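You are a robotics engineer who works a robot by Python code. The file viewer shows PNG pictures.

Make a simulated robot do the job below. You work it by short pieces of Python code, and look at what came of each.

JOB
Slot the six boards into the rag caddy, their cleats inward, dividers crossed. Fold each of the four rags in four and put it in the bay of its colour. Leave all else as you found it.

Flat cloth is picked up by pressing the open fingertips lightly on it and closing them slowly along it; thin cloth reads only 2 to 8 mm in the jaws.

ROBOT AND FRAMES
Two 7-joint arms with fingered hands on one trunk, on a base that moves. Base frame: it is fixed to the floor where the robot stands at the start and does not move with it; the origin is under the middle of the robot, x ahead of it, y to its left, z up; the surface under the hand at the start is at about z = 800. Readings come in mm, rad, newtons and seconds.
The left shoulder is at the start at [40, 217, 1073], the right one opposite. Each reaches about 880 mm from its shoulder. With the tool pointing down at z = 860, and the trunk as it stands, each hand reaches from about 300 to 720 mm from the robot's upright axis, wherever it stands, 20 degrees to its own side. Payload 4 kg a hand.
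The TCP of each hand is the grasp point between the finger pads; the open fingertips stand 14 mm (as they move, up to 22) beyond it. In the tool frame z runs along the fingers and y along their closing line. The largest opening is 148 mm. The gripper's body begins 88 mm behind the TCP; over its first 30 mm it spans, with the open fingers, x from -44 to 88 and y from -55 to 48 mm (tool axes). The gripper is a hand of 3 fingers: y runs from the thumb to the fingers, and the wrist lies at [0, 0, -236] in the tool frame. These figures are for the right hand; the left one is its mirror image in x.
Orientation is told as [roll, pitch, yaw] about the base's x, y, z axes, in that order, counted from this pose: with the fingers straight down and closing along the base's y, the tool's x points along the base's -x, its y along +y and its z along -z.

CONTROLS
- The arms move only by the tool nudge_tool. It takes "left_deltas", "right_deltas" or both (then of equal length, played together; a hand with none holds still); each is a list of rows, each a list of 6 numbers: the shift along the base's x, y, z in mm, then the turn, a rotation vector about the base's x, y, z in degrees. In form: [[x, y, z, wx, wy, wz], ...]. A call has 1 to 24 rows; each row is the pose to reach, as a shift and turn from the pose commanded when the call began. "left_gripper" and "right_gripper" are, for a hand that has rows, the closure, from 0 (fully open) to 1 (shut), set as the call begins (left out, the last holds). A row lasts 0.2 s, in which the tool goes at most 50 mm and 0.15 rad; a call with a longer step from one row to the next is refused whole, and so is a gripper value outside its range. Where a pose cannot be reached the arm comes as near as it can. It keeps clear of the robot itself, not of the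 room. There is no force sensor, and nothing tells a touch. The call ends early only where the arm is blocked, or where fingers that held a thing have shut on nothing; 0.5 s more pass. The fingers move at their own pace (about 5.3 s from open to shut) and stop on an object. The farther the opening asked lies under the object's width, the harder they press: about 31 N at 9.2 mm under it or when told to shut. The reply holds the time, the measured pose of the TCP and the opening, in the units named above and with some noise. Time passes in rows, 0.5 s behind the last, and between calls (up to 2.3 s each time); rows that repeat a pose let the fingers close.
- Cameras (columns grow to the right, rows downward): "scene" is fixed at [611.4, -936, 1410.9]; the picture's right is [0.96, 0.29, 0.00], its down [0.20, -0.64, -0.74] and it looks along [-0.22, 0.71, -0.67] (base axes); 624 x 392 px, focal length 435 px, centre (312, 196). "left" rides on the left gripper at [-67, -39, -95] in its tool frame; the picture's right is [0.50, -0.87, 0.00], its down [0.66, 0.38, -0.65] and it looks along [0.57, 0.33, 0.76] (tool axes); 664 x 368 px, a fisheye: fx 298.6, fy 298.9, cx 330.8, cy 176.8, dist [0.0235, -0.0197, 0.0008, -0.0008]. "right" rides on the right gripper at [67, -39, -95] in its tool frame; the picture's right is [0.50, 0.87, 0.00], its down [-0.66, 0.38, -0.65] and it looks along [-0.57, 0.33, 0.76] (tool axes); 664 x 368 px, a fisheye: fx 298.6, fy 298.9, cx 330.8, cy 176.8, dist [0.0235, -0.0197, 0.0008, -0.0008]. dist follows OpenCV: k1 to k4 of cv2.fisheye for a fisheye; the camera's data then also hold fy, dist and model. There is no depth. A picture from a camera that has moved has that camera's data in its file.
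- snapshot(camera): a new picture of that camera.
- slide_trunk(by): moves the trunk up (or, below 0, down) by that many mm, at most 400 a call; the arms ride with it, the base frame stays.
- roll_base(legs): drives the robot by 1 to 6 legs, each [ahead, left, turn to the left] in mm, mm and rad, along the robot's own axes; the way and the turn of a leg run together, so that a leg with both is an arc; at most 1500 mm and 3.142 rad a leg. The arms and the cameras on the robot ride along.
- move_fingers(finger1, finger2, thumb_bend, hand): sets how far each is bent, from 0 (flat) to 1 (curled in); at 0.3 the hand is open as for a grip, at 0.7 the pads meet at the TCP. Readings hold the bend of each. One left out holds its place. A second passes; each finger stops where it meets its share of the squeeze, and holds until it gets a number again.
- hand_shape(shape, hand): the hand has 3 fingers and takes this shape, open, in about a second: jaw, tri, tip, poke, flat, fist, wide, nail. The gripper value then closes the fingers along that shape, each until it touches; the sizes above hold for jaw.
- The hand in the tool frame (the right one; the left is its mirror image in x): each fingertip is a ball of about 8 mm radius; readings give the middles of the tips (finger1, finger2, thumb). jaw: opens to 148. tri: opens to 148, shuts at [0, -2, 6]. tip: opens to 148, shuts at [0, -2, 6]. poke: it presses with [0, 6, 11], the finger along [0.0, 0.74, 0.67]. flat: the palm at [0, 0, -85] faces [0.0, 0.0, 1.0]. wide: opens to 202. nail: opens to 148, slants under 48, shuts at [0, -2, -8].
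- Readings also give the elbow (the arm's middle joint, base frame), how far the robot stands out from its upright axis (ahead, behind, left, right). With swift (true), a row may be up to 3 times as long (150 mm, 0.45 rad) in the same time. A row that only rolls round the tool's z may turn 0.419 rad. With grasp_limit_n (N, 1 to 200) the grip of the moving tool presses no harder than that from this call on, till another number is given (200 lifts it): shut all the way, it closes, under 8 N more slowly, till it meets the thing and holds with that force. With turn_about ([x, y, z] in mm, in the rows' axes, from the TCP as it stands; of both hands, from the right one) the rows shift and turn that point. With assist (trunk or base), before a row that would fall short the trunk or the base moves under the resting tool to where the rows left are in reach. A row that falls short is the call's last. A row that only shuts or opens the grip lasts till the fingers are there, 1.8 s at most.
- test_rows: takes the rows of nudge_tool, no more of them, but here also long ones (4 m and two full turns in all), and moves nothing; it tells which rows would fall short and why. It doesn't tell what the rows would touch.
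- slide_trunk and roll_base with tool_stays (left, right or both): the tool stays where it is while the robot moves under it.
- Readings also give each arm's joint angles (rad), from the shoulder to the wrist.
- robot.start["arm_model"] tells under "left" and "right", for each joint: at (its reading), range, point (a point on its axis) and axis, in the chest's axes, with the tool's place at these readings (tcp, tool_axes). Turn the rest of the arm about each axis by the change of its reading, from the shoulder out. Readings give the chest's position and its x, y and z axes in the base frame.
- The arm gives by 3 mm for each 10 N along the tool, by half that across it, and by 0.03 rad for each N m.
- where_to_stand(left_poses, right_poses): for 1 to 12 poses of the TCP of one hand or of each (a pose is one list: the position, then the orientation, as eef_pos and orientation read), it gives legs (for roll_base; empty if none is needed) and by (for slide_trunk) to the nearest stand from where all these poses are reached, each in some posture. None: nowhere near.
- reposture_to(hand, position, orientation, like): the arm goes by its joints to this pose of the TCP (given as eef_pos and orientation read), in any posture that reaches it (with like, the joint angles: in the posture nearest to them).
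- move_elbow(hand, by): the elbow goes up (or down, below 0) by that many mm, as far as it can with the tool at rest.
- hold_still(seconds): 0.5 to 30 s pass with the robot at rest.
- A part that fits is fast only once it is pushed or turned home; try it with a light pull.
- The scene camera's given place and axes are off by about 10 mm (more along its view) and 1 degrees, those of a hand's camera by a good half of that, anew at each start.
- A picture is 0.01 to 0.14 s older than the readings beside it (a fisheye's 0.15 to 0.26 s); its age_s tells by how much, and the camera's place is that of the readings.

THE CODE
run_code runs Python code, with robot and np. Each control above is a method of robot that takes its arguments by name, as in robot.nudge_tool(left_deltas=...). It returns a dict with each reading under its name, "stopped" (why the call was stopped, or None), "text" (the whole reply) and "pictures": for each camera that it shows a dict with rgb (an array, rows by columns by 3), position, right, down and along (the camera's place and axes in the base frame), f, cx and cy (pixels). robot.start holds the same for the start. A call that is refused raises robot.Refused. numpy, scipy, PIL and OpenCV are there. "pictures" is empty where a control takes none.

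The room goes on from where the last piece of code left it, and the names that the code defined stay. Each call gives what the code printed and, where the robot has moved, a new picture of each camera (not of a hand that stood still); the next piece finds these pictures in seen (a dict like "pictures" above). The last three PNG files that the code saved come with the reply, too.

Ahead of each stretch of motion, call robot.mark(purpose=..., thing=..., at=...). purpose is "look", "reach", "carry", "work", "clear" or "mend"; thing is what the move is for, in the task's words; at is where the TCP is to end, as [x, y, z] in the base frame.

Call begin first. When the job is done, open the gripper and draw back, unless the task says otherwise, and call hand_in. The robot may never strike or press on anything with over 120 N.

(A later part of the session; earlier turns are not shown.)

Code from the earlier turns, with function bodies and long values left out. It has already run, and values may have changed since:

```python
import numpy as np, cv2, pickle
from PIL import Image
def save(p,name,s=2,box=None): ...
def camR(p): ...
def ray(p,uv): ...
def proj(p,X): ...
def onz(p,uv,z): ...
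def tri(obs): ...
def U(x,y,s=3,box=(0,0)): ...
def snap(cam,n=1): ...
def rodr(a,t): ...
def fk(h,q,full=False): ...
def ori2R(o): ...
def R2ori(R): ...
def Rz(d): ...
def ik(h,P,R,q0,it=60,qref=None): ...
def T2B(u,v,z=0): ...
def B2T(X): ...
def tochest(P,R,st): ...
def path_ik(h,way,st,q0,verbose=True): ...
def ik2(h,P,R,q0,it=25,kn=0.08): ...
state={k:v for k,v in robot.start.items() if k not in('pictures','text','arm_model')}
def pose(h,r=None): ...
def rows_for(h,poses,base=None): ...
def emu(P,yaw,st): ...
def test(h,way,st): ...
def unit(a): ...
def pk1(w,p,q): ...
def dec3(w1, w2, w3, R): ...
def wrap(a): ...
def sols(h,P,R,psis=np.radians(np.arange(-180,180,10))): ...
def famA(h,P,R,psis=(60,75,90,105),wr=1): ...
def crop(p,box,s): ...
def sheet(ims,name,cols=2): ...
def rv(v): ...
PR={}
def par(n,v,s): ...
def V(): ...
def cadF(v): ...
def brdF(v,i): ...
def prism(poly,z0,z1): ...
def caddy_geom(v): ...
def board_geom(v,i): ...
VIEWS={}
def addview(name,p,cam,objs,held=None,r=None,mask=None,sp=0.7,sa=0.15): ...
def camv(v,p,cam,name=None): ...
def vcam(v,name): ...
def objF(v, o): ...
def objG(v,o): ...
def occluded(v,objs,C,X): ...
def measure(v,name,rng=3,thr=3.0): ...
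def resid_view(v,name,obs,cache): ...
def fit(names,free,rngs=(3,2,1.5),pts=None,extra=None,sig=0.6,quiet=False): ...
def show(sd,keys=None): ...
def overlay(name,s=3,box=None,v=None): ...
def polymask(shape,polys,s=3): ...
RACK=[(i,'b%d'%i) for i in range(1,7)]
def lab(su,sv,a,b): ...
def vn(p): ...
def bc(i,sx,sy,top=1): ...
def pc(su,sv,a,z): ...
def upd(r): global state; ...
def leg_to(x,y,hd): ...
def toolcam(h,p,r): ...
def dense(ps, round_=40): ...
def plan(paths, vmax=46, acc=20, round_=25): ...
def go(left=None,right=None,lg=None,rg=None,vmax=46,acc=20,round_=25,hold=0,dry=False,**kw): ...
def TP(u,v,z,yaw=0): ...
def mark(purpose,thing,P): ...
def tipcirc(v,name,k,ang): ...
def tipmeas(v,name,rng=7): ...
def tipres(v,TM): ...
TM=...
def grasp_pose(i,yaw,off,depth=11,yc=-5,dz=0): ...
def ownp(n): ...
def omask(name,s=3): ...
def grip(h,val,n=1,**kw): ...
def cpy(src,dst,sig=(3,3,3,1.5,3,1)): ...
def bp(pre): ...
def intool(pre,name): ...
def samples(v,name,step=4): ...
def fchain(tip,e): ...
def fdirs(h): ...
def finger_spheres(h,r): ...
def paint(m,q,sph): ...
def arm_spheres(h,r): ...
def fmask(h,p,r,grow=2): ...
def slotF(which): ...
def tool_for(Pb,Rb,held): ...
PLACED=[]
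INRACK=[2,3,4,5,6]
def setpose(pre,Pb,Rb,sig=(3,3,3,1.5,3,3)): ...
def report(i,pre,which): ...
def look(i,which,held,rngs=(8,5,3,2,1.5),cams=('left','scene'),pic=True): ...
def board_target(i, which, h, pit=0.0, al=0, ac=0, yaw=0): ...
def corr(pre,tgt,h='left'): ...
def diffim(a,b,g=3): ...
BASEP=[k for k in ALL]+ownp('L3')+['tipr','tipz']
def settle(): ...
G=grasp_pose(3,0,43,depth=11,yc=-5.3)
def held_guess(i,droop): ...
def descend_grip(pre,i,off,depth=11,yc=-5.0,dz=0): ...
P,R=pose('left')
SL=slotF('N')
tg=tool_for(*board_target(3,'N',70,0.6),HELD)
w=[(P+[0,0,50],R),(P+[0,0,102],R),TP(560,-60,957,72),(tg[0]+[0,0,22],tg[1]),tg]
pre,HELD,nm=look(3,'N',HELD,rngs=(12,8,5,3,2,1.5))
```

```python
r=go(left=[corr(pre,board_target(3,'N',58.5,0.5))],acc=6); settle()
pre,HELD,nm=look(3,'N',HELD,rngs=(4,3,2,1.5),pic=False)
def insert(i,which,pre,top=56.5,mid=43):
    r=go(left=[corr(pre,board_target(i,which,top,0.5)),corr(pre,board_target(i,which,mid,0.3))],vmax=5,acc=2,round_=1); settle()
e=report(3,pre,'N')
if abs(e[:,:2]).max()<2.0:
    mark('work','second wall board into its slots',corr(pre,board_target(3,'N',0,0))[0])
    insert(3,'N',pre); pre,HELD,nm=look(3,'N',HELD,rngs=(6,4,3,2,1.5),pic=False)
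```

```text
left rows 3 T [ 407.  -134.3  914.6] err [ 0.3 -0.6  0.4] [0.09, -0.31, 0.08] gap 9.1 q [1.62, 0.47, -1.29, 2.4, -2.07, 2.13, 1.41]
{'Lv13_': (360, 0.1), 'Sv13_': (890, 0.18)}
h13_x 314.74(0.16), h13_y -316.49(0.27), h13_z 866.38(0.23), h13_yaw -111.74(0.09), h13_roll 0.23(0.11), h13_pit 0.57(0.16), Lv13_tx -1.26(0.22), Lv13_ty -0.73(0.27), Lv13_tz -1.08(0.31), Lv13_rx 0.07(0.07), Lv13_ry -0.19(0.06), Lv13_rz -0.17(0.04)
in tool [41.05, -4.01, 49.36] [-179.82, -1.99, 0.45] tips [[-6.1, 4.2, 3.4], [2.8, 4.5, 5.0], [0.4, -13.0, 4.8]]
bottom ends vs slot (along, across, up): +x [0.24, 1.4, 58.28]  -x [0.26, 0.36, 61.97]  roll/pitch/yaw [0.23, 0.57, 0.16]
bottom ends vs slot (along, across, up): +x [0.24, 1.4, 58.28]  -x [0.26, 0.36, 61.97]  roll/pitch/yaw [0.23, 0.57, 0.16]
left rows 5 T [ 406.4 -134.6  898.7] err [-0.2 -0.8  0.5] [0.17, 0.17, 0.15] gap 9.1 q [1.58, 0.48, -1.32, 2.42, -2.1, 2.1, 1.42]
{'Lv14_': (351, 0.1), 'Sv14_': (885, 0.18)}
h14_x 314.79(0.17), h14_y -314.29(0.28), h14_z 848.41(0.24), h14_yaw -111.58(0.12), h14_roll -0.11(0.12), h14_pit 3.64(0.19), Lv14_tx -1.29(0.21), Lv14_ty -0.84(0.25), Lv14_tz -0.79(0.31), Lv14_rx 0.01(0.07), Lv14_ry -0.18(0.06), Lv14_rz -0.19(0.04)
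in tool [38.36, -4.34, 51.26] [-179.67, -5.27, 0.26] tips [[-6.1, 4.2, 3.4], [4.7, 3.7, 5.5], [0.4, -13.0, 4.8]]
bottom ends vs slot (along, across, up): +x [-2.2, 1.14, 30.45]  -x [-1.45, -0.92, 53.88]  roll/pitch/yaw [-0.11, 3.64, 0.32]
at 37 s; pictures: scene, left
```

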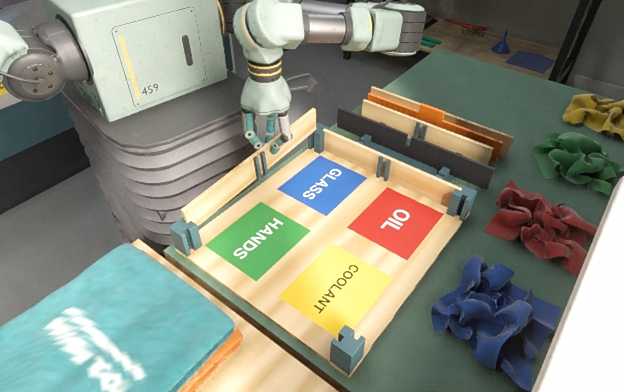

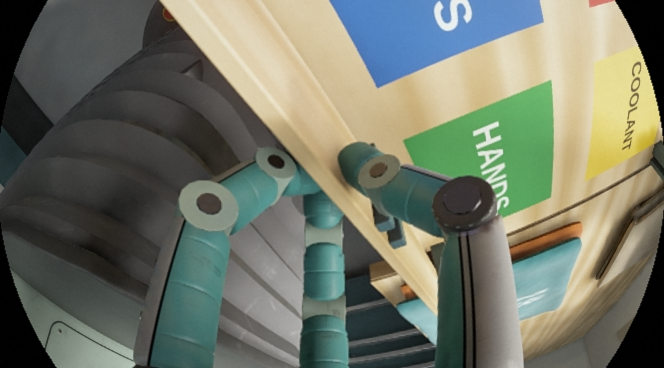

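```python
mark('mend','second wall board into its slots',corr(pre,board_target(3,'N',0,0))[0])
r=go(left=[corr(pre,board_target(3,'N',44,2.0,al=0.3,ac=0.2,yaw=-0.08))],acc=4); settle()
pre,HELD,nm=look(3,'N',HELD,rngs=(6,4,3,2,1.5),pic=False)
sheet([crop(VIEWS[nm[1]]['p'],(295,100,355,160),14),overlay(nm[1],14,(295,100,355,160))],'a.png')
```

```text
left rows 3 T [ 407.  -133.9  905.4] err [ 0.8  1.  -0.4] [-0.08, 0.02, -0.1] gap 9.1 q [1.59, 0.5, -1.29, 2.43, -2.09, 2.09, 1.41]
{'Lv15_': (347, 0.12), 'Sv15_': (881, 0.19)}
h15_x 314.52(0.17), h15_y -316.42(0.29), h15_z 857.16(0.23), h15_yaw -111.99(0.11), h15_roll -0.03(0.12), h15_pit 0.43(0.18), Lv15_tx -1.29(0.22), Lv15_ty -0.88(0.27), Lv15_tz -0.88(0.31), Lv15_rx 0.02(0.07), Lv15_ry -0.18(0.06), Lv15_rz -0.16(0.04)
in tool [39.46, -4.29, 50.35] [-179.84, -3.9, 0.15] tips [[-6.1, 4.2, 3.4], [4.7, 3.7, 5.5], [0.4, -13.0, 4.8]]
bottom ends vs slot (along, across, up): +x [0.26, 0.37, 49.53]  -x [0.27, 0.93, 52.28]  roll/pitch/yaw [-0.03, 0.43, -0.09]
at 39 s; pictures: scene, left, a.png
```

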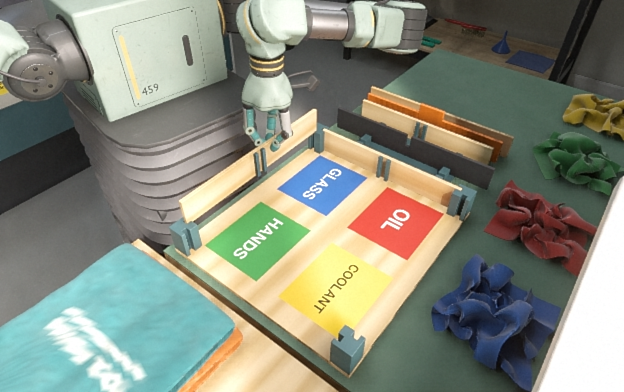

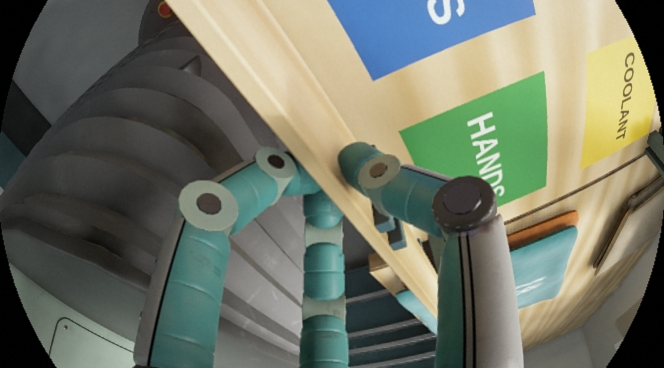

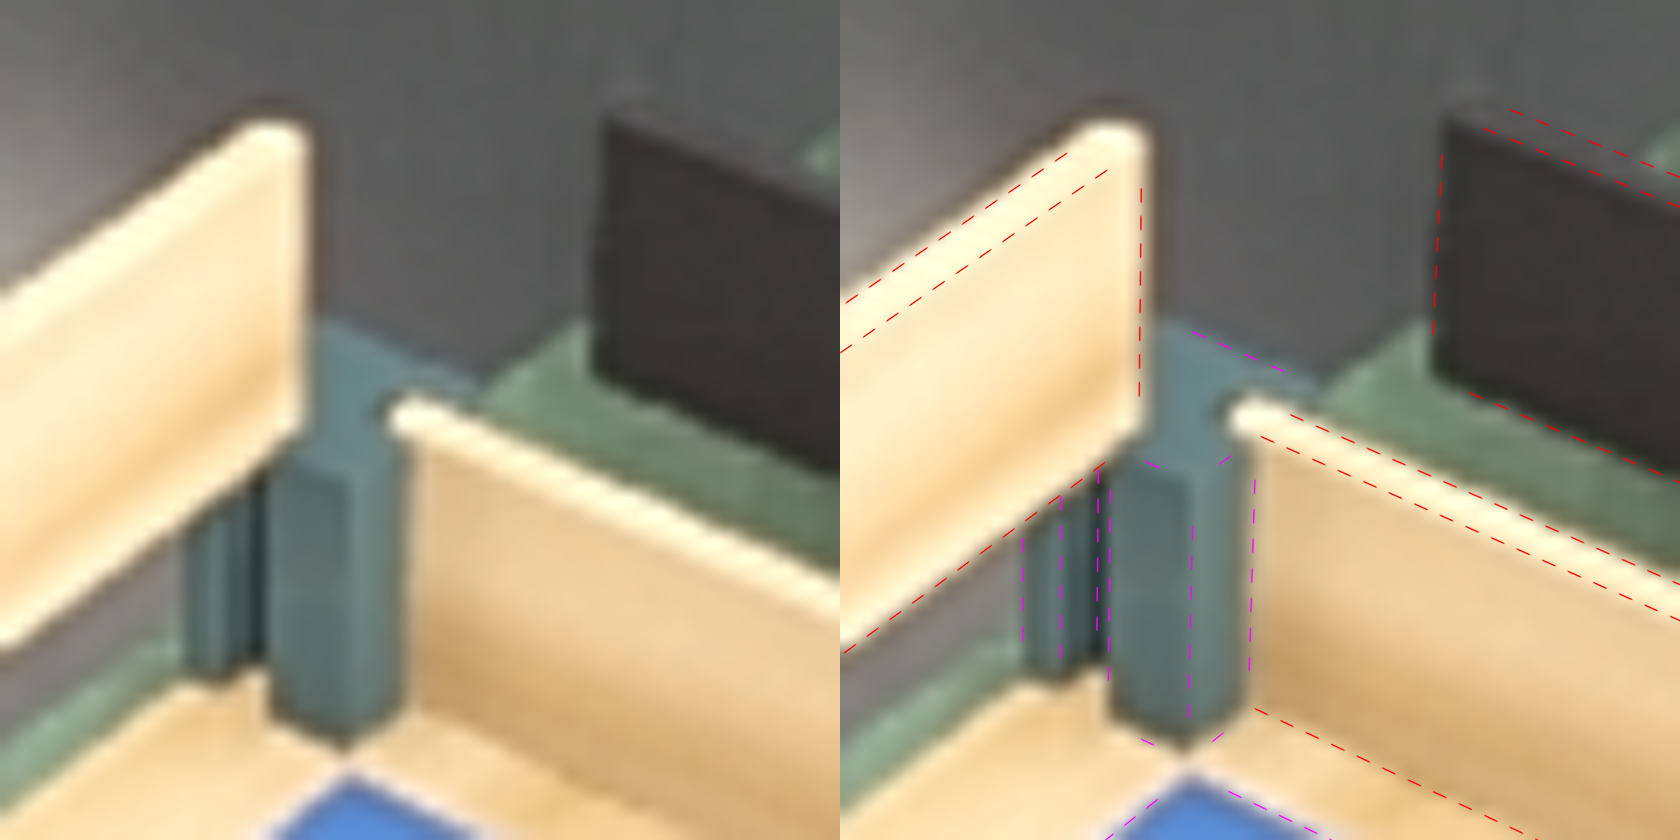

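```python
mark('work','second wall board into its slots',corr(pre,board_target(3,'N',0,0))[0])
r=go(left=[corr(pre,board_target(3,'N',38,0.2,al=0.2,ac=0.3))],vmax=6,acc=3); settle()
pre,HELD,nm=look(3,'N',HELD,rngs=(6,4,3,2,1.5),pic=False)
def seat(i,which,pre,open_=0.83):
    go(left=[corr(pre,board_target(i,which,-2.5,0))],vmax=14,acc=5)
    mark('clear','board',pose('left')[0]+[0,0,45])
    upd(robot.nudge_tool(left_deltas=[[0,0,1.5,0,0,0],[0,0,2.5,0,0,0],[0,0,2.5,0,0,0]],left_gripper=open_)); settle()
e=report(3,pre,'N')
if e[:,2].max()<46:
    seat(3,'N',pre); pre,HELD,nm=look(3,'N',HELD,rngs=(6,4,3,2,1.5),pic=False)
```

```text
left rows 4 T [ 405.8 -133.9  893.2] err [-0.8  0.2  0.5] [0.22, -0.06, -0.09] gap 9.1 q [1.56, 0.5, -1.31, 2.44, -2.12, 2.08, 1.43]
{'Lv16_': (350, 0.08), 'Sv16_': (873, 0.18)}
h16_x 313.43(0.16), h16_y -316.16(0.28), h16_z 845.05(0.22), h16_yaw -112.04(0.11), h16_roll 0.03(0.11), h16_pit 0.15(0.18), Lv16_tx -1.23(0.20), Lv16_ty -0.86(0.25), Lv16_tz -0.92(0.30), Lv16_rx 0.04(0.07), Lv16_ry -0.17(0.06), Lv16_rz -0.16(0.04)
in tool [39.63, -4.16, 50.29] [-179.8, -3.61, 0.22] tips [[-6.1, 4.2, 3.4], [4.7, 3.7, 5.5], [0.4, -13.0, 4.8]]
bottom ends vs slot (along, across, up): +x [0.43, -0.9, 38.32]  -x [0.43, -0.02, 39.29]  roll/pitch/yaw [0.03, 0.15, -0.14]
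bottom ends vs slot (along, across, up): +x [0.43, -0.9, 38.32]  -x [0.43, -0.02, 39.29]  roll/pitch/yaw [0.03, 0.15, -0.14]
left rows 5 T [ 406.5 -133.3  853.9] err [0.1 0.1 2.4] [-0.35, 0.11, -0.14] gap 9.1 q [1.48, 0.52, -1.4, 2.46, -2.23, 2.03, 1.44]
{'Lv17_': (357, 0.09), 'Sv17_': (851, 0.19)}
h17_x 314.11(0.18), h17_y -315.95(0.33), h17_z 806.55(0.25), h17_yaw -112.09(0.12), h17_roll -0.20(0.13), h17_pit -0.32(0.20), Lv17_tx -1.22(0.15), Lv17_ty -1.23(0.18), Lv17_tz -0.60(0.28), Lv17_rx -0.02(0.06), Lv17_ry -0.16(0.06), Lv17_rz -0.15(0.04)
in tool [39.13, -4.04, 49.81] [-179.9, -3.78, 0.26] tips [[-17.0, 9.7, 6.2], [17.4, 9.7, 5.8], [-0.2, -19.1, 5.8]]
bottom ends vs slot (along, across, up): +x [-0.03, -0.52, 1.31]  -x [-0.02, 0.71, -0.72]  roll/pitch/yaw [-0.2, -0.32, -0.19]
at 43 s; pictures: scene, left
```

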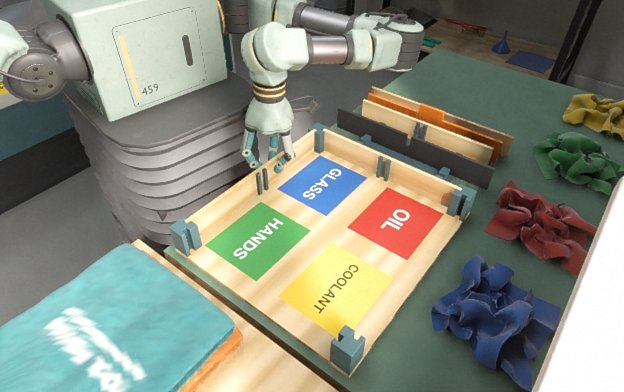

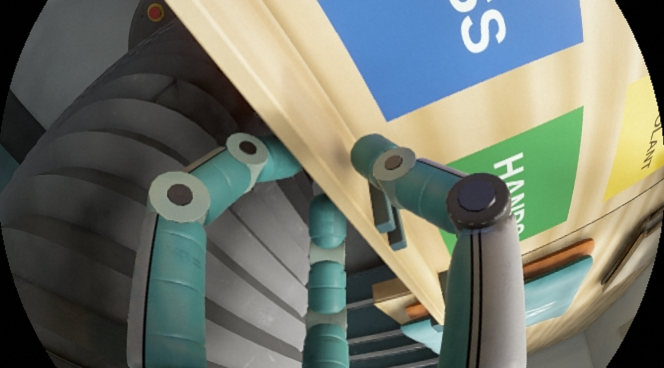

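```python
PLACED.append((3,pre))
def clear(G,tips,objs):
    v=V(); sph=finger_spheres('left',{'left_fingertips':tips}); X=np.array([G[0]+G[1]@s[0] for s in sph]); rad=np.minimum([s[1] for s in sph],9.0); out={}
    for o in objs:
        P,R=objF(v,o); x=(X-P)@R; d=np.min([np.linalg.norm(np.maximum(np.maximum(b[:,0]-x,x-b[:,1]),0),axis=1) for b in objG(v,o)[1]],axis=0)-rad
        out[o if o=='c' else o[0]]=[round(float(d[k*42:(k+1)*42].min()),1) for k in range(3)]
    return out
tips=state['left_fingertips']; RK=lambda:[(j,'b%d'%j) for j in INRACK]
print('b3 was',clear(grasp_pose(3,0,43,yc=-5.3),[[-17.1,10.4,6.5],[17.8,10.0,5.7],[-0.9,-21.2,5.5]],RK()))
print('b4',clear(grasp_pose(4,180,-45,yc=-4.8),tips,RK()))
print('b6',clear(grasp_pose(6,0,-45,yc=-4.8),tips,[(5,'b5'),(6,'b6')]))
G=grasp_pose(4,180,-45,yc=-4.8); P,R=pose('left')
w=[(P+[0,0,45],R),TP(520,30,915,135),(G[0]+[0,0,52],G[1]),(G[0]+[0,0,24],G[1])]
t=go(left=w,dry=True)
if 'every row' in t:
    mark('reach','third wall board',G[0]); r=go(left=w,vmax=44,acc=14,round_=20); settle()
    def inrack(i): Pb,Rb=brdF(V(),i); P,R=pose('left'); return (Pb-P)@R,R.T@Rb
    pre,H,nm=look(4,None,inrack(4),rngs=(4,3,2,1.5),cams=('left',))
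```

```text
b3 was {2: [36.8, 36.5, -3.1], 4: [1.0, -3.4, 37.6], 5: [33.8, 28.6, 71.9], 6: [66.6, 59.3, 102.3]}
b4 {2: [34.6, 34.6, 69.8], 4: [1.3, 1.8, 1.7], 5: [36.1, 36.2, -2.1], 6: [63.7, 70.0, 26.7]}
b6 {5: [35.8, 35.8, -2.2], 6: [1.9, 1.9, 1.7]}
15 rows; every row is in reach
left fingertips at the last pose, as now bent (base frame): [[638.0, -65.0, 872.0], [670.0, -78.0, 872.0], [665.0, -43.0, 872.0]]
left rows 16 T [631.8 191.5 878.2] err [0.4 1.4 0.1] [0.26, 0.02, 0.06] gap 25.0 q [1.55, 1.17, -1.4, 1.64, -2.31, 2.13, 1.48]
{'Lv18_': (524, 0.23)}
h18_x 613.15(0.74), h18_y -38.79(0.85), h18_z 802.72(1.89), h18_yaw 157.06(0.18), h18_roll 0.04(0.43), h18_pit -0.83(0.68), Lv18_tx 0.54(0.13), Lv18_ty -2.06(0.17), Lv18_tz 0.90(0.14), Lv18_rx 0.24(0.03), Lv18_ry -0.35(0.03), Lv18_rz -0.06(0.03)
in tool [-47.31, -3.18, 73.52] [-179.89, 0.35, -179.16] tips [[-17.0, 9.7, 6.2], [17.4, 9.7, 5.8], [-0.2, -19.1, 5.8]]
at 48 s; pictures: scene, left, a.png
```

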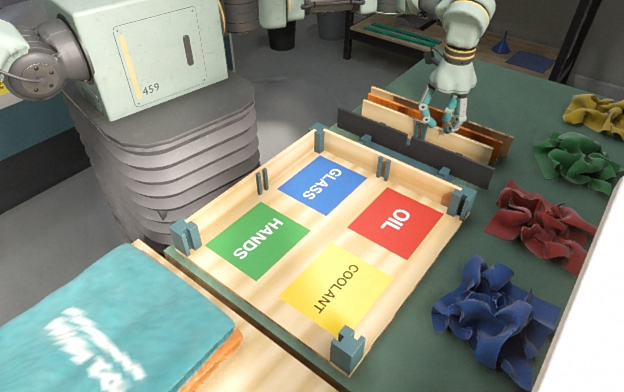

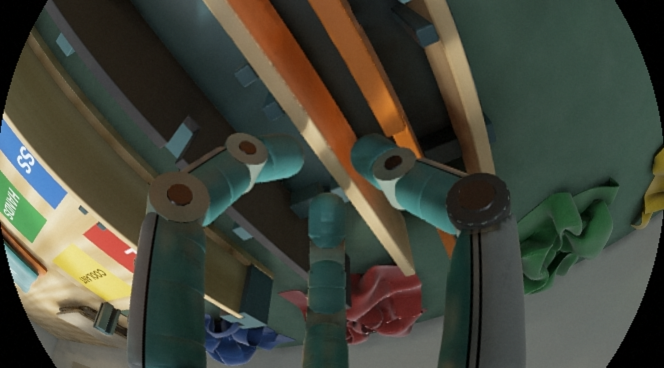

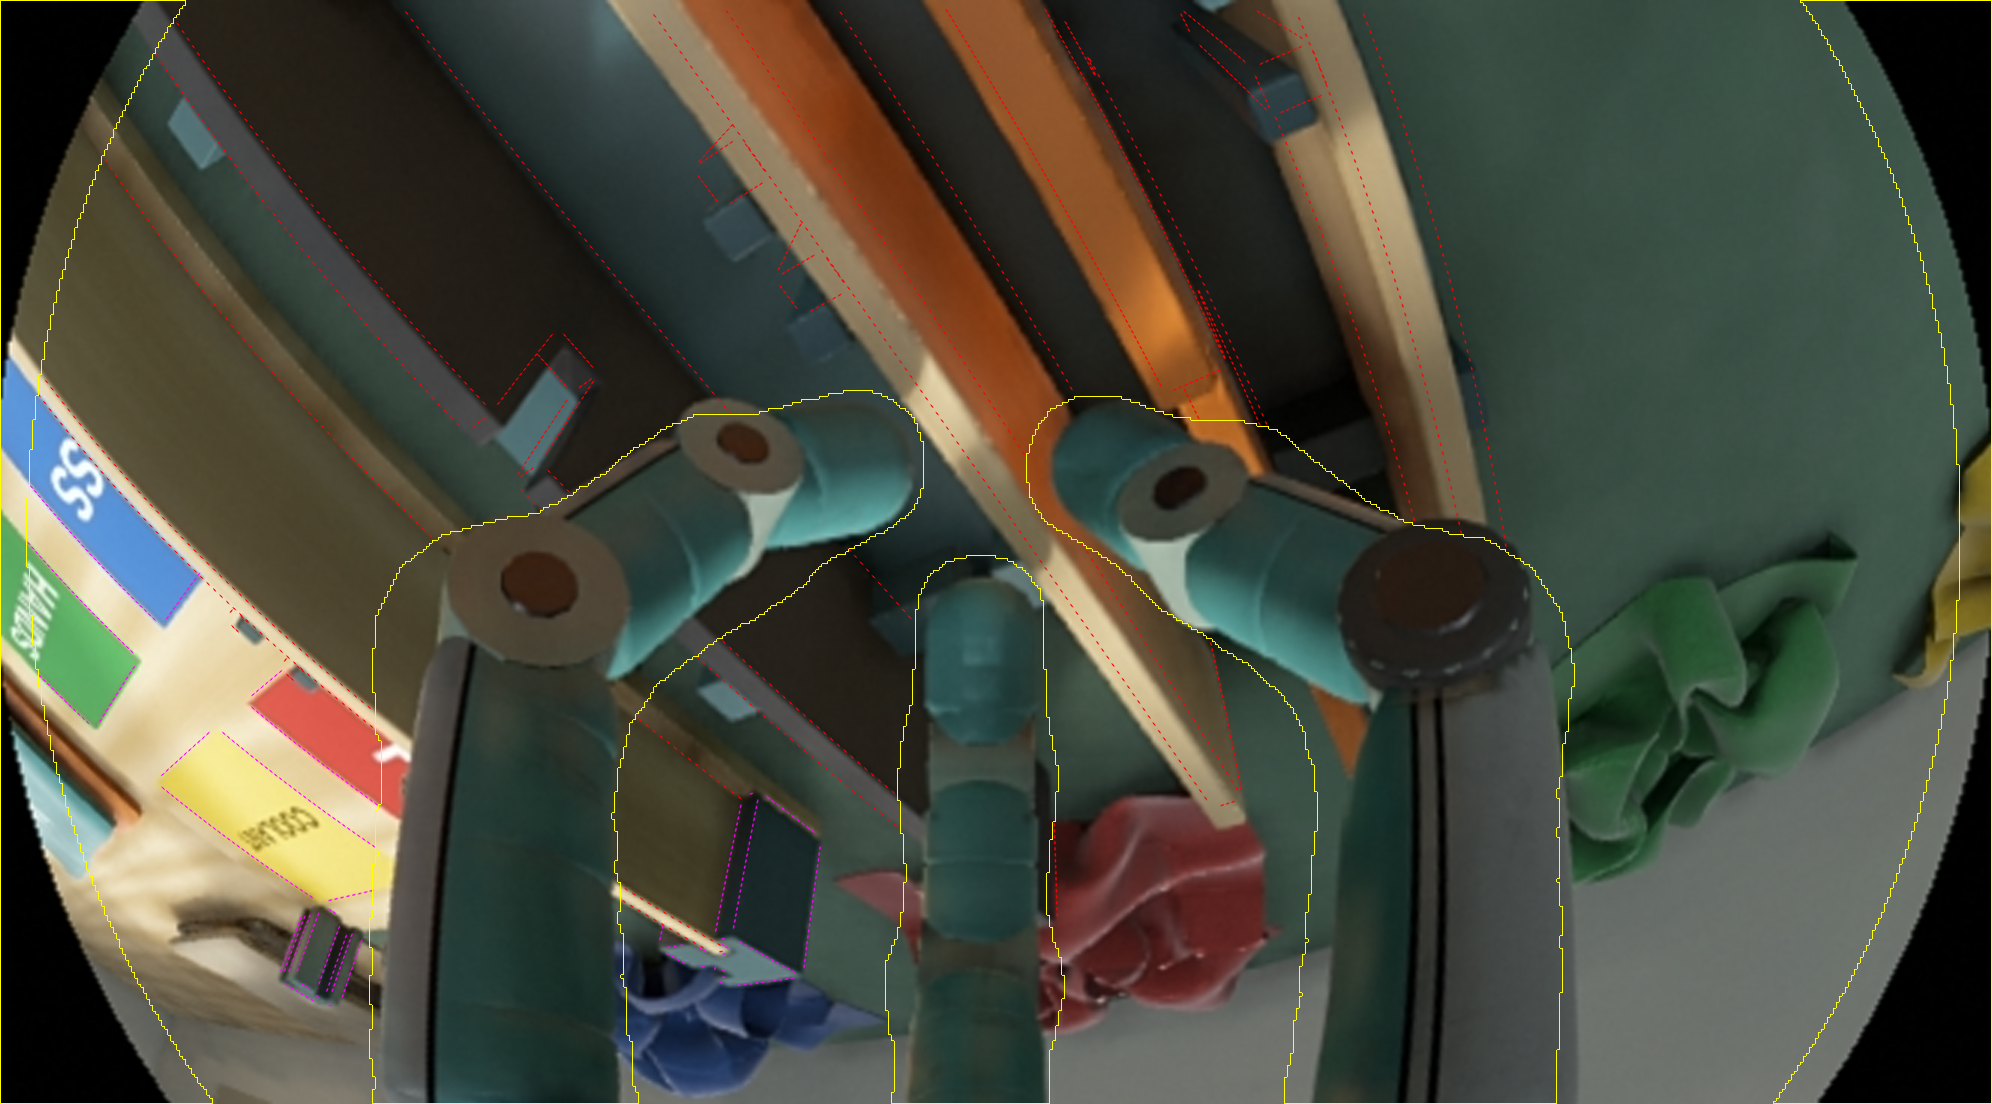

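```python
Sn=snap('scene',4)
save(diffim(Sn,VIEWS['Sv10_']['p'],2),'a.png',7,(300,70,540,230))
for i in INRACK: print(i,B2T(brdF(V(),i)[0]),PR['b%dyaw'%i][0])
addview('Sr1',Sn,'scene',['c']+RK()+PLACED,mask=fmask('scene',Sn,state)); VIEWS['Lv18_']['objs']=['c']+RK()+PLACED
for i in INRACK:
    for a,s in zip(('x','y','z','yaw','roll','pit'),(5,5,0.3,1.5,1.5,0.05)): par('b%d'%i+a,PR['b%d'%i+a][0],s)
for k in ownp('Lv18_'): PR[k][0]=0
fr=sum([bp('b%d'%i) for i in INRACK],[])
sd=fit(['Sr1'],fr,rngs=(2.5,2,1.5)); show(sd)
sd=fit(['Sr1','Lv18_'],fr+ownp('Lv18_'),rngs=(8,5,3,2,1.5)); show(sd)
for i in INRACK: print(i,B2T(brdF(V(),i)[0]),PR['b%dyaw'%i][0])
Image.fromarray(omask('Lv18_')).save('b.png'); Image.fromarray(overlay('Sr1',8,(320,70,540,210))).save('c.png')
```

```text
2 [587.  126.6 805.1] 158.10895774711312
4 [586.9 195.5 805.2] 158.01449637673565
5 [586.8 229.3 805.2] 158.06213580594203
6 [586.6 263.3 805.3] 158.0401987630774
{'Sr1': (826, 0.19)}
b2x 591.22(0.82), b2y -103.81(0.66), b2z 805.06(0.30), b2yaw 158.34(0.18), b2roll -0.28(0.74), b2pit 0.03(0.05), b4x 615.98(0.75), b4y -40.45(1.75), b4z 805.20(0.30), b4yaw 158.19(0.45), b4roll -1.16(1.42), b4pit -0.02(0.05), b5x 629.56(2.42), b5y -8.45(1.95), b5z 805.16(0.30), b5yaw 158.12(0.54), b5roll -0.55(1.42), b5pit -0.00(0.05), b6x 642.15(1.53), b6y 23.14(1.73), b6z 805.29(0.30), b6yaw 158.15(0.49), b6roll -0.61(1.38), b6pit -0.00(0.05)
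{'Sr1': (804, 0.19), 'Lv18_': (801, 0.21)}
b2x 592.47(0.29), b2y -104.56(0.24), b2z 805.12(0.16), b2yaw 158.31(0.07), b2roll -0.34(0.20), b2pit 0.03(0.04), b4x 617.32(0.34), b4y -42.14(0.28), b4z 804.89(0.24), b4yaw 157.90(0.06), b4roll 0.11(0.11), b4pit -0.02(0.05), b5x 625.75(0.54), b5y -7.53(0.33), b5z 804.93(0.27), b5yaw 157.87(0.11), b5roll -0.13(0.10), b5pit -0.00(0.05), b6x 637.18(0.41), b6y 24.26(0.32), b6z 805.14(0.28), b6yaw 157.96(0.10), b6roll -0.01(0.13), b6pit -0.01(0.05), Lv18_tx 0.81(0.28), Lv18_ty -2.89(0.30), Lv18_tz -2.15(0.33), Lv18_rx 0.32(0.04), Lv18_ry -0.19(0.04), Lv18_rz -0.05(0.04)
2 [588.2 126.5 805.1] 158.30799924980957
4 [587.6 193.7 804.9] 157.89560712005954
5 [582.4 229.  804.9] 157.8723776031938
6 [581.  262.7 805.1] 157.9561675604476
at 48 s; pictures: a.png, b.png, c.png
```

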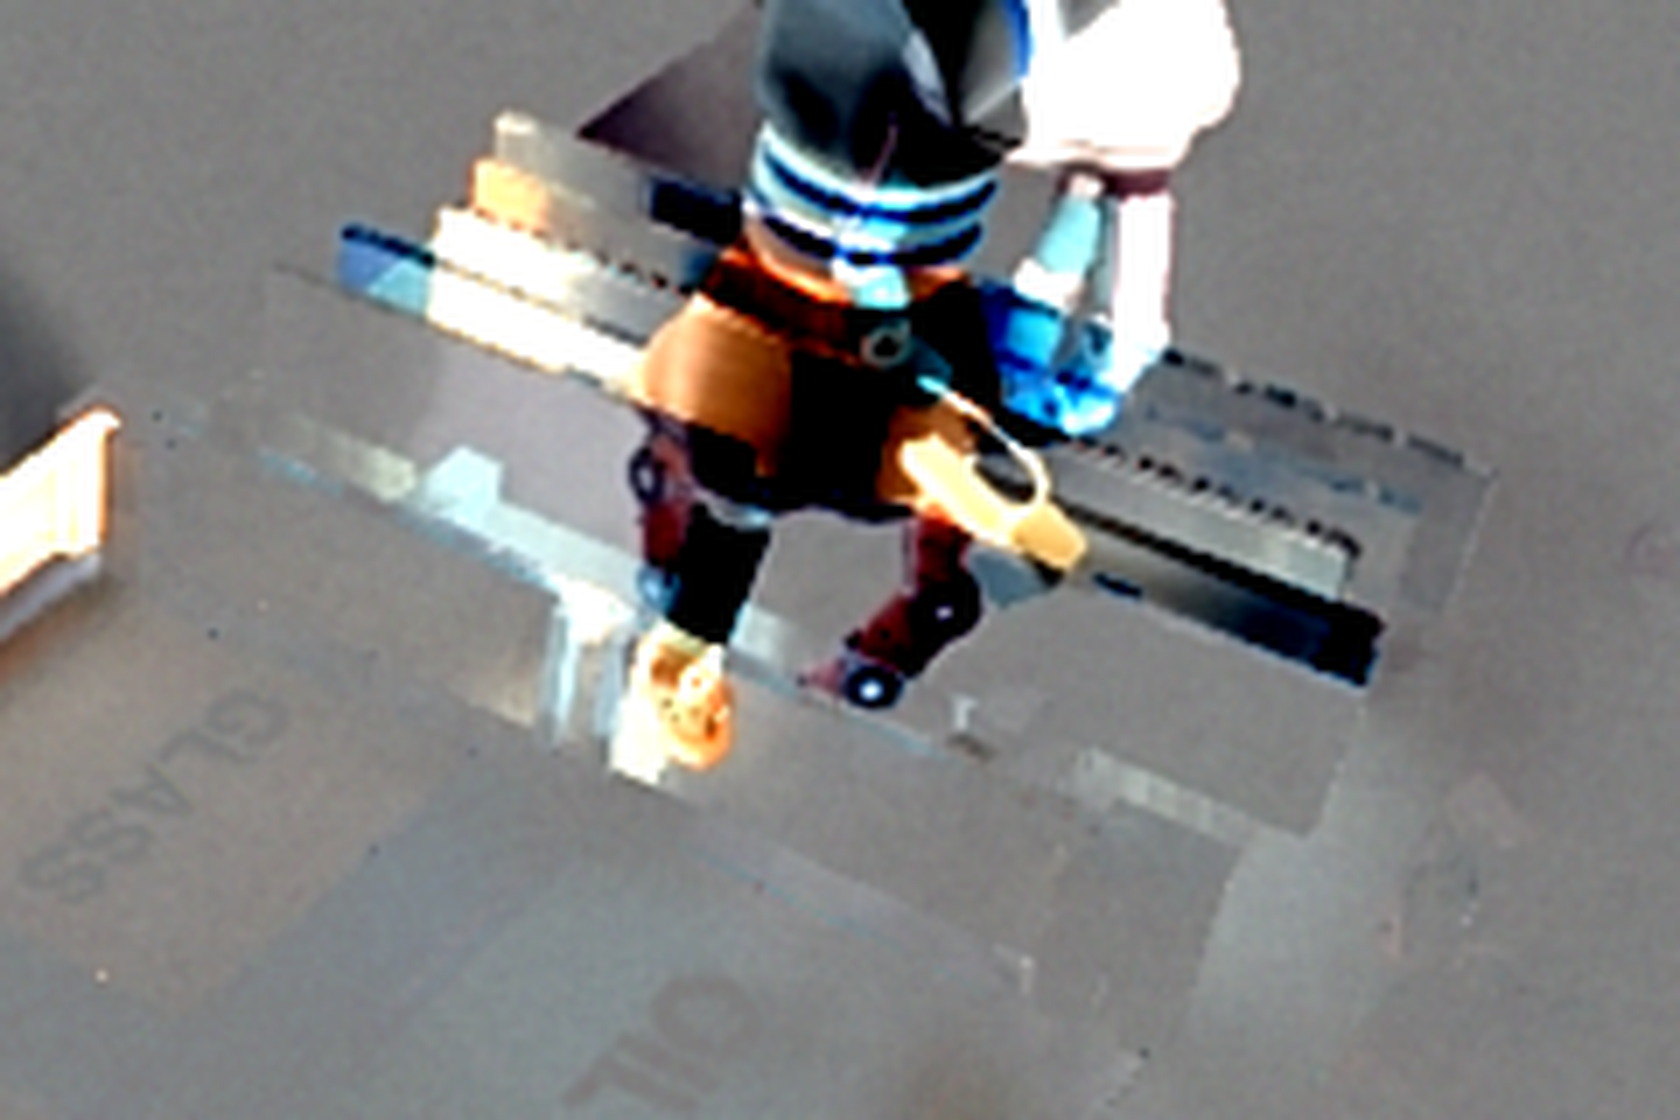

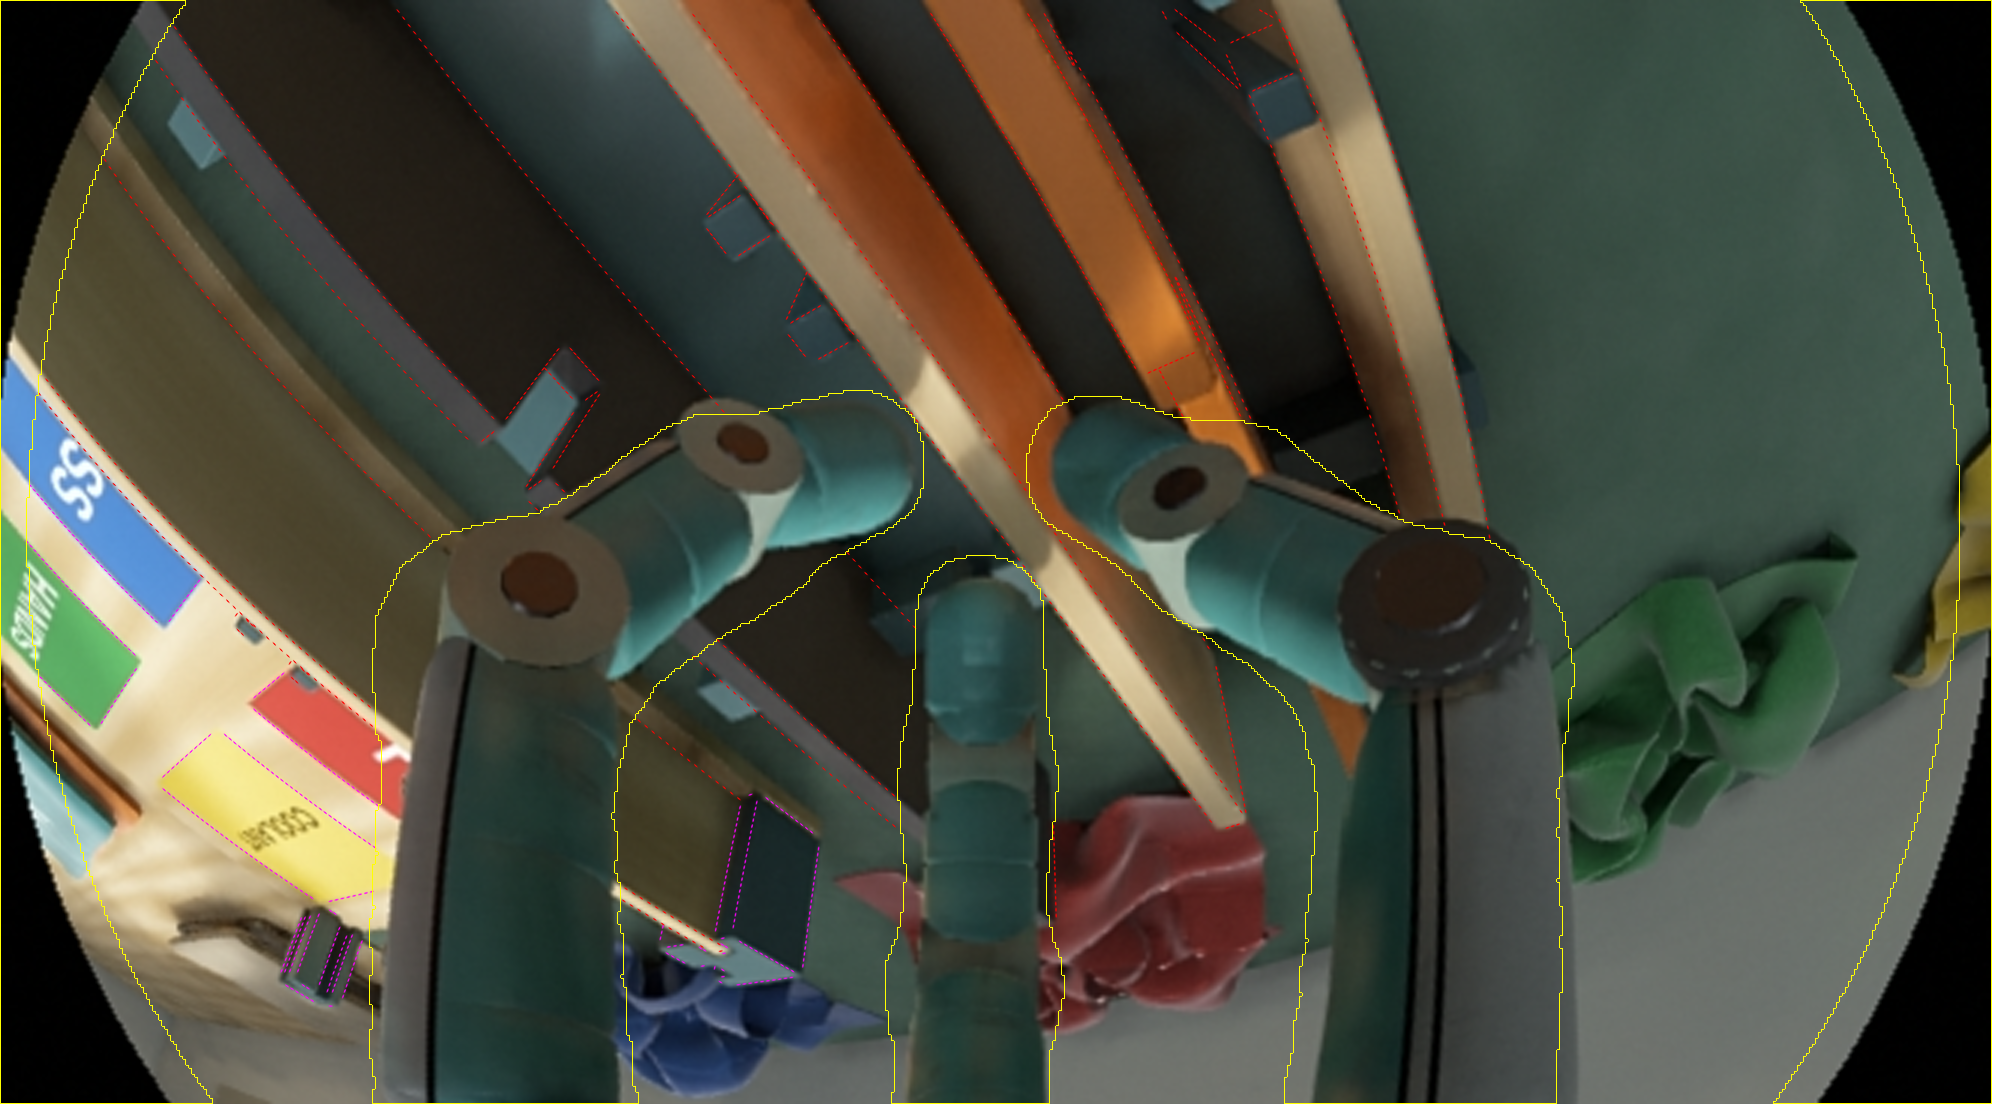

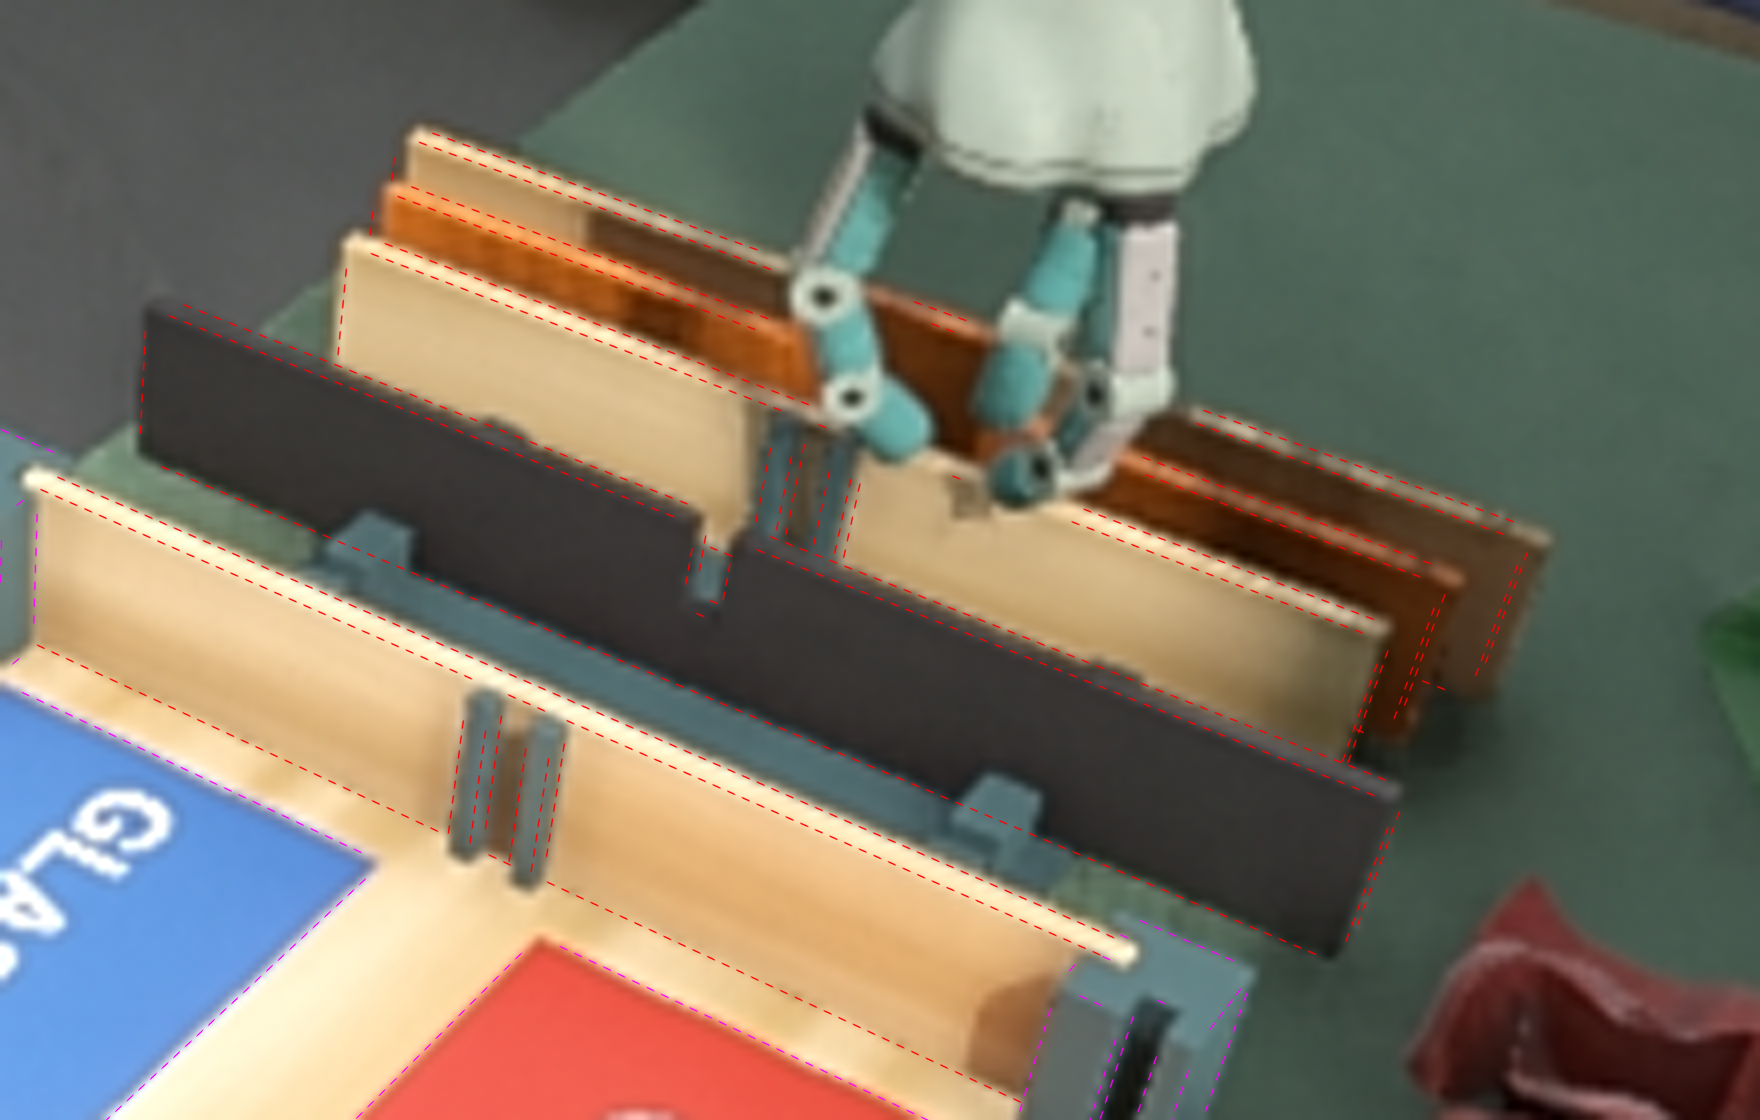

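```python
for i,(u,v_) in {5:(586.8,229.0),6:(586.6,262.9),2:(587.3,126.5),4:(587,194)}.items():
    c=T2B(u,v_); par('b%dx'%i,c[0],2); par('b%dy'%i,c[1],2)
for n in('Lv18_',):
    PR[n+'tx'][0]=0.8;PR[n+'ty'][0]=-2.4;PR[n+'tz'][0]=-1.8
NV=['S0','R0','L0','L1','R1','L2','L3','Lv2_','Sv2_','Lv10_','Sv10_','Lv11_','Lv12_','Sv12_','Lv17_','Sv17_','Lv18_','Sr1']
VIEWS['Lv11_']['objs']=['c']+RACK[1:]+PLACED[:1]
free=list(dict.fromkeys(BASEP+sum([ownp(n) for n in NV if n[0]=='L'],[])+bp('h2_')+bp('h10_')+bp('h12_')+bp('h17_')))
sd=fit(NV,free,rngs=(3,2,1.5),extra=lambda v:0.35*tipres(v,TM))
show(sd,[k for k in sd if k[:-2] not in VIEWS and k[0]!='h']); 
for n in NV:
    if n[0]=='L': print(n,[round(PR[k][0],2) for k in ownp(n)])
report(1,'h10_','L');report(3,'h17_','N')
for i in INRACK: print(i,B2T(brdF(V(),i)[0]),PR['b%dyaw'%i][0])
print(intool('b4','Lv18_')[0],inrack(4)[0])
Image.fromarray(omask('Lv18_')).save('a.png')
```

```text
{'S0': (813, 0.21), 'R0': (944, 0.16), 'L0': (361, 0.13), 'L1': (684, 0.15), 'R1': (224, 0.15), 'L2': (847, 0.12), 'L3': (897, 0.12), 'Lv2_': (848, 0.1), 'Sv2_': (693, 0.18), 'Lv10_': (891, 0.15), 'Sv10_': (680, 0.18), 'Lv11_': (795, 0.14), 'Lv12_': (371, 0.09), 'Sv12_': (898, 0.19), 'Lv17_': (361, 0.09), 'Sv17_': (860, 0.19), 'Lv18_': (827, 0.2), 'Sr1': (838, 0.2)}
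cx 480.20(0.37), cy -383.69(0.36), cyaw -22.05(0.07), z0 806.44(0.21), Hu 191.20(0.25), Hv 211.31(0.27), pw 34.45(0.09), so 7.81(0.11), sw 10.13(0.14), sd 9.80(0.19), ph 54.80(0.12), lcu 89.15(0.12), lcv 99.22(0.13), lu 64.90(0.09), lv 74.95(0.10), pm 0.00(2.00), pt 8.00(2.00), T 7.79(0.02), H 54.01(0.12), Ls 329.42(0.50), Ll 369.88(0.54), Ds 346.06(0.58), Dl 385.63(0.66), DH 53.97(0.13), cg 11.87(0.15), cw 7.03(0.10), cd 7.77(0.05), ct -0.02(0.08), nw 11.42(0.16), nd 28.10(0.34), b1x 580.16(0.35), b1y -137.62(0.33), b1z 805.36(0.21), b1yaw 157.91(0.08), b1roll -0.27(0.10), b1pit 0.01(0.04), b2x 592.95(0.34), b2y -105.80(0.34), b2z 805.24(0.17), b2yaw 158.01(0.08), b2roll -0.26(0.10), b2pit -0.01(0.03), b3x 605.43(0.37), b3y -74.22(0.36), b3z 805.12(0.18), b3yaw 157.84(0.08), b3roll -0.21(0.09), b3pit -0.01(0.03), b4x 618.38(0.39), b4y -42.71(0.38), b4z 805.45(0.17), b4yaw 157.82(0.08), b4roll -0.36(0.08), b4pit 0.01(0.03), b5x 631.28(0.43), b5y -10.41(0.42), b5z 805.00(0.17), b5yaw 157.89(0.08), b5roll -0.25(0.07), b5pit 0.01(0.03), b6x 644.26(0.46), b6y 20.95(0.45), b6z 805.04(0.17), b6yaw 157.92(0.09), b6roll -0.08(0.12), b6pit -0.03(0.03), lefttx 2.19(0.30), leftrx -0.26(0.05), leftty -6.52(0.33), leftry -0.01(0.07), lefttz -2.26(0.38), leftrz -0.65(0.07), righttx 1.14(0.65), rightrx -0.37(0.16), rightty -1.42(0.71), rightry -0.03(0.16), righttz 17.44(0.90), rightrz -0.75(0.15), scenetx -9.63(1.08), scenerx -0.03(0.03), scenety 1.77(0.49), scenery 0.98(0.06), scenetz 0.56(1.22), scenerz 0.42(0.05), tipr 8.31(0.40), tipz 0.12(0.62)
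L0 [np.float64(0.76), np.float64(1.7), np.float64(-0.35), np.float64(0.06), np.float64(-0.1), np.float64(-0.11)]
L1 [np.float64(-1.01), np.float64(1.0), np.float64(-0.14), np.float64(0.06), np.float64(0.16), np.float64(0.06)]
L2 [np.float64(0.1), np.float64(-0.26), np.float64(-0.15), np.float64(0.0), np.float64(0.05), np.float64(0.01)]
L3 [np.float64(-0.34), np.float64(-0.0), np.float64(0.22), np.float64(-0.03), np.float64(0.12), np.float64(0.09)]
Lv2_ [np.float64(0.25), np.float64(-0.28), np.float64(-0.1), np.float64(-0.09), np.float64(0.03), np.float64(0.02)]
Lv10_ [np.float64(-0.16), np.float64(-0.42), np.float64(0.19), np.float64(-0.06), np.float64(0.07), np.float64(0.05)]
Lv11_ [np.float64(0.13), np.float64(0.31), np.float64(0.1), np.float64(0.03), np.float64(-0.08), np.float64(0.02)]
Lv12_ [np.float64(-0.03), np.float64(0.27), np.float64(0.18), np.float64(-0.02), np.float64(-0.13), np.float64(-0.08)]
Lv17_ [np.float64(-0.03), np.float64(-0.09), np.float64(0.24), np.float64(-0.04), np.float64(-0.15), np.float64(-0.11)]
Lv18_ [np.float64(0.03), np.float64(-0.86), np.float64(-0.74), np.float64(0.19), np.float64(0.04), np.float64(-0.04)]
bottom ends vs slot (along, across, up): +x [-0.96, -0.28, 0.43]  -x [-0.95, 0.24, 0.83]  roll/pitch/yaw [-0.48, 0.07, -0.09]
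bottom ends vs slot (along, across, up): +x [-0.54, -0.86, 1.1]  -x [-0.53, 1.14, 0.6]  roll/pitch/yaw [-0.43, -0.08, -0.31]
2 [589.1 125.6 805.2] 158.01350008539507
4 [588.8 193.6 805.5] 157.82348148844218
5 [588.6 228.4 805. ] 157.88504754918964
6 [588.8 262.3 805. ] 157.9203540266249
[-41.3  -1.1  72.7] [-42.7  -2.   72.8]
at 48 s; pictures: a.png
```

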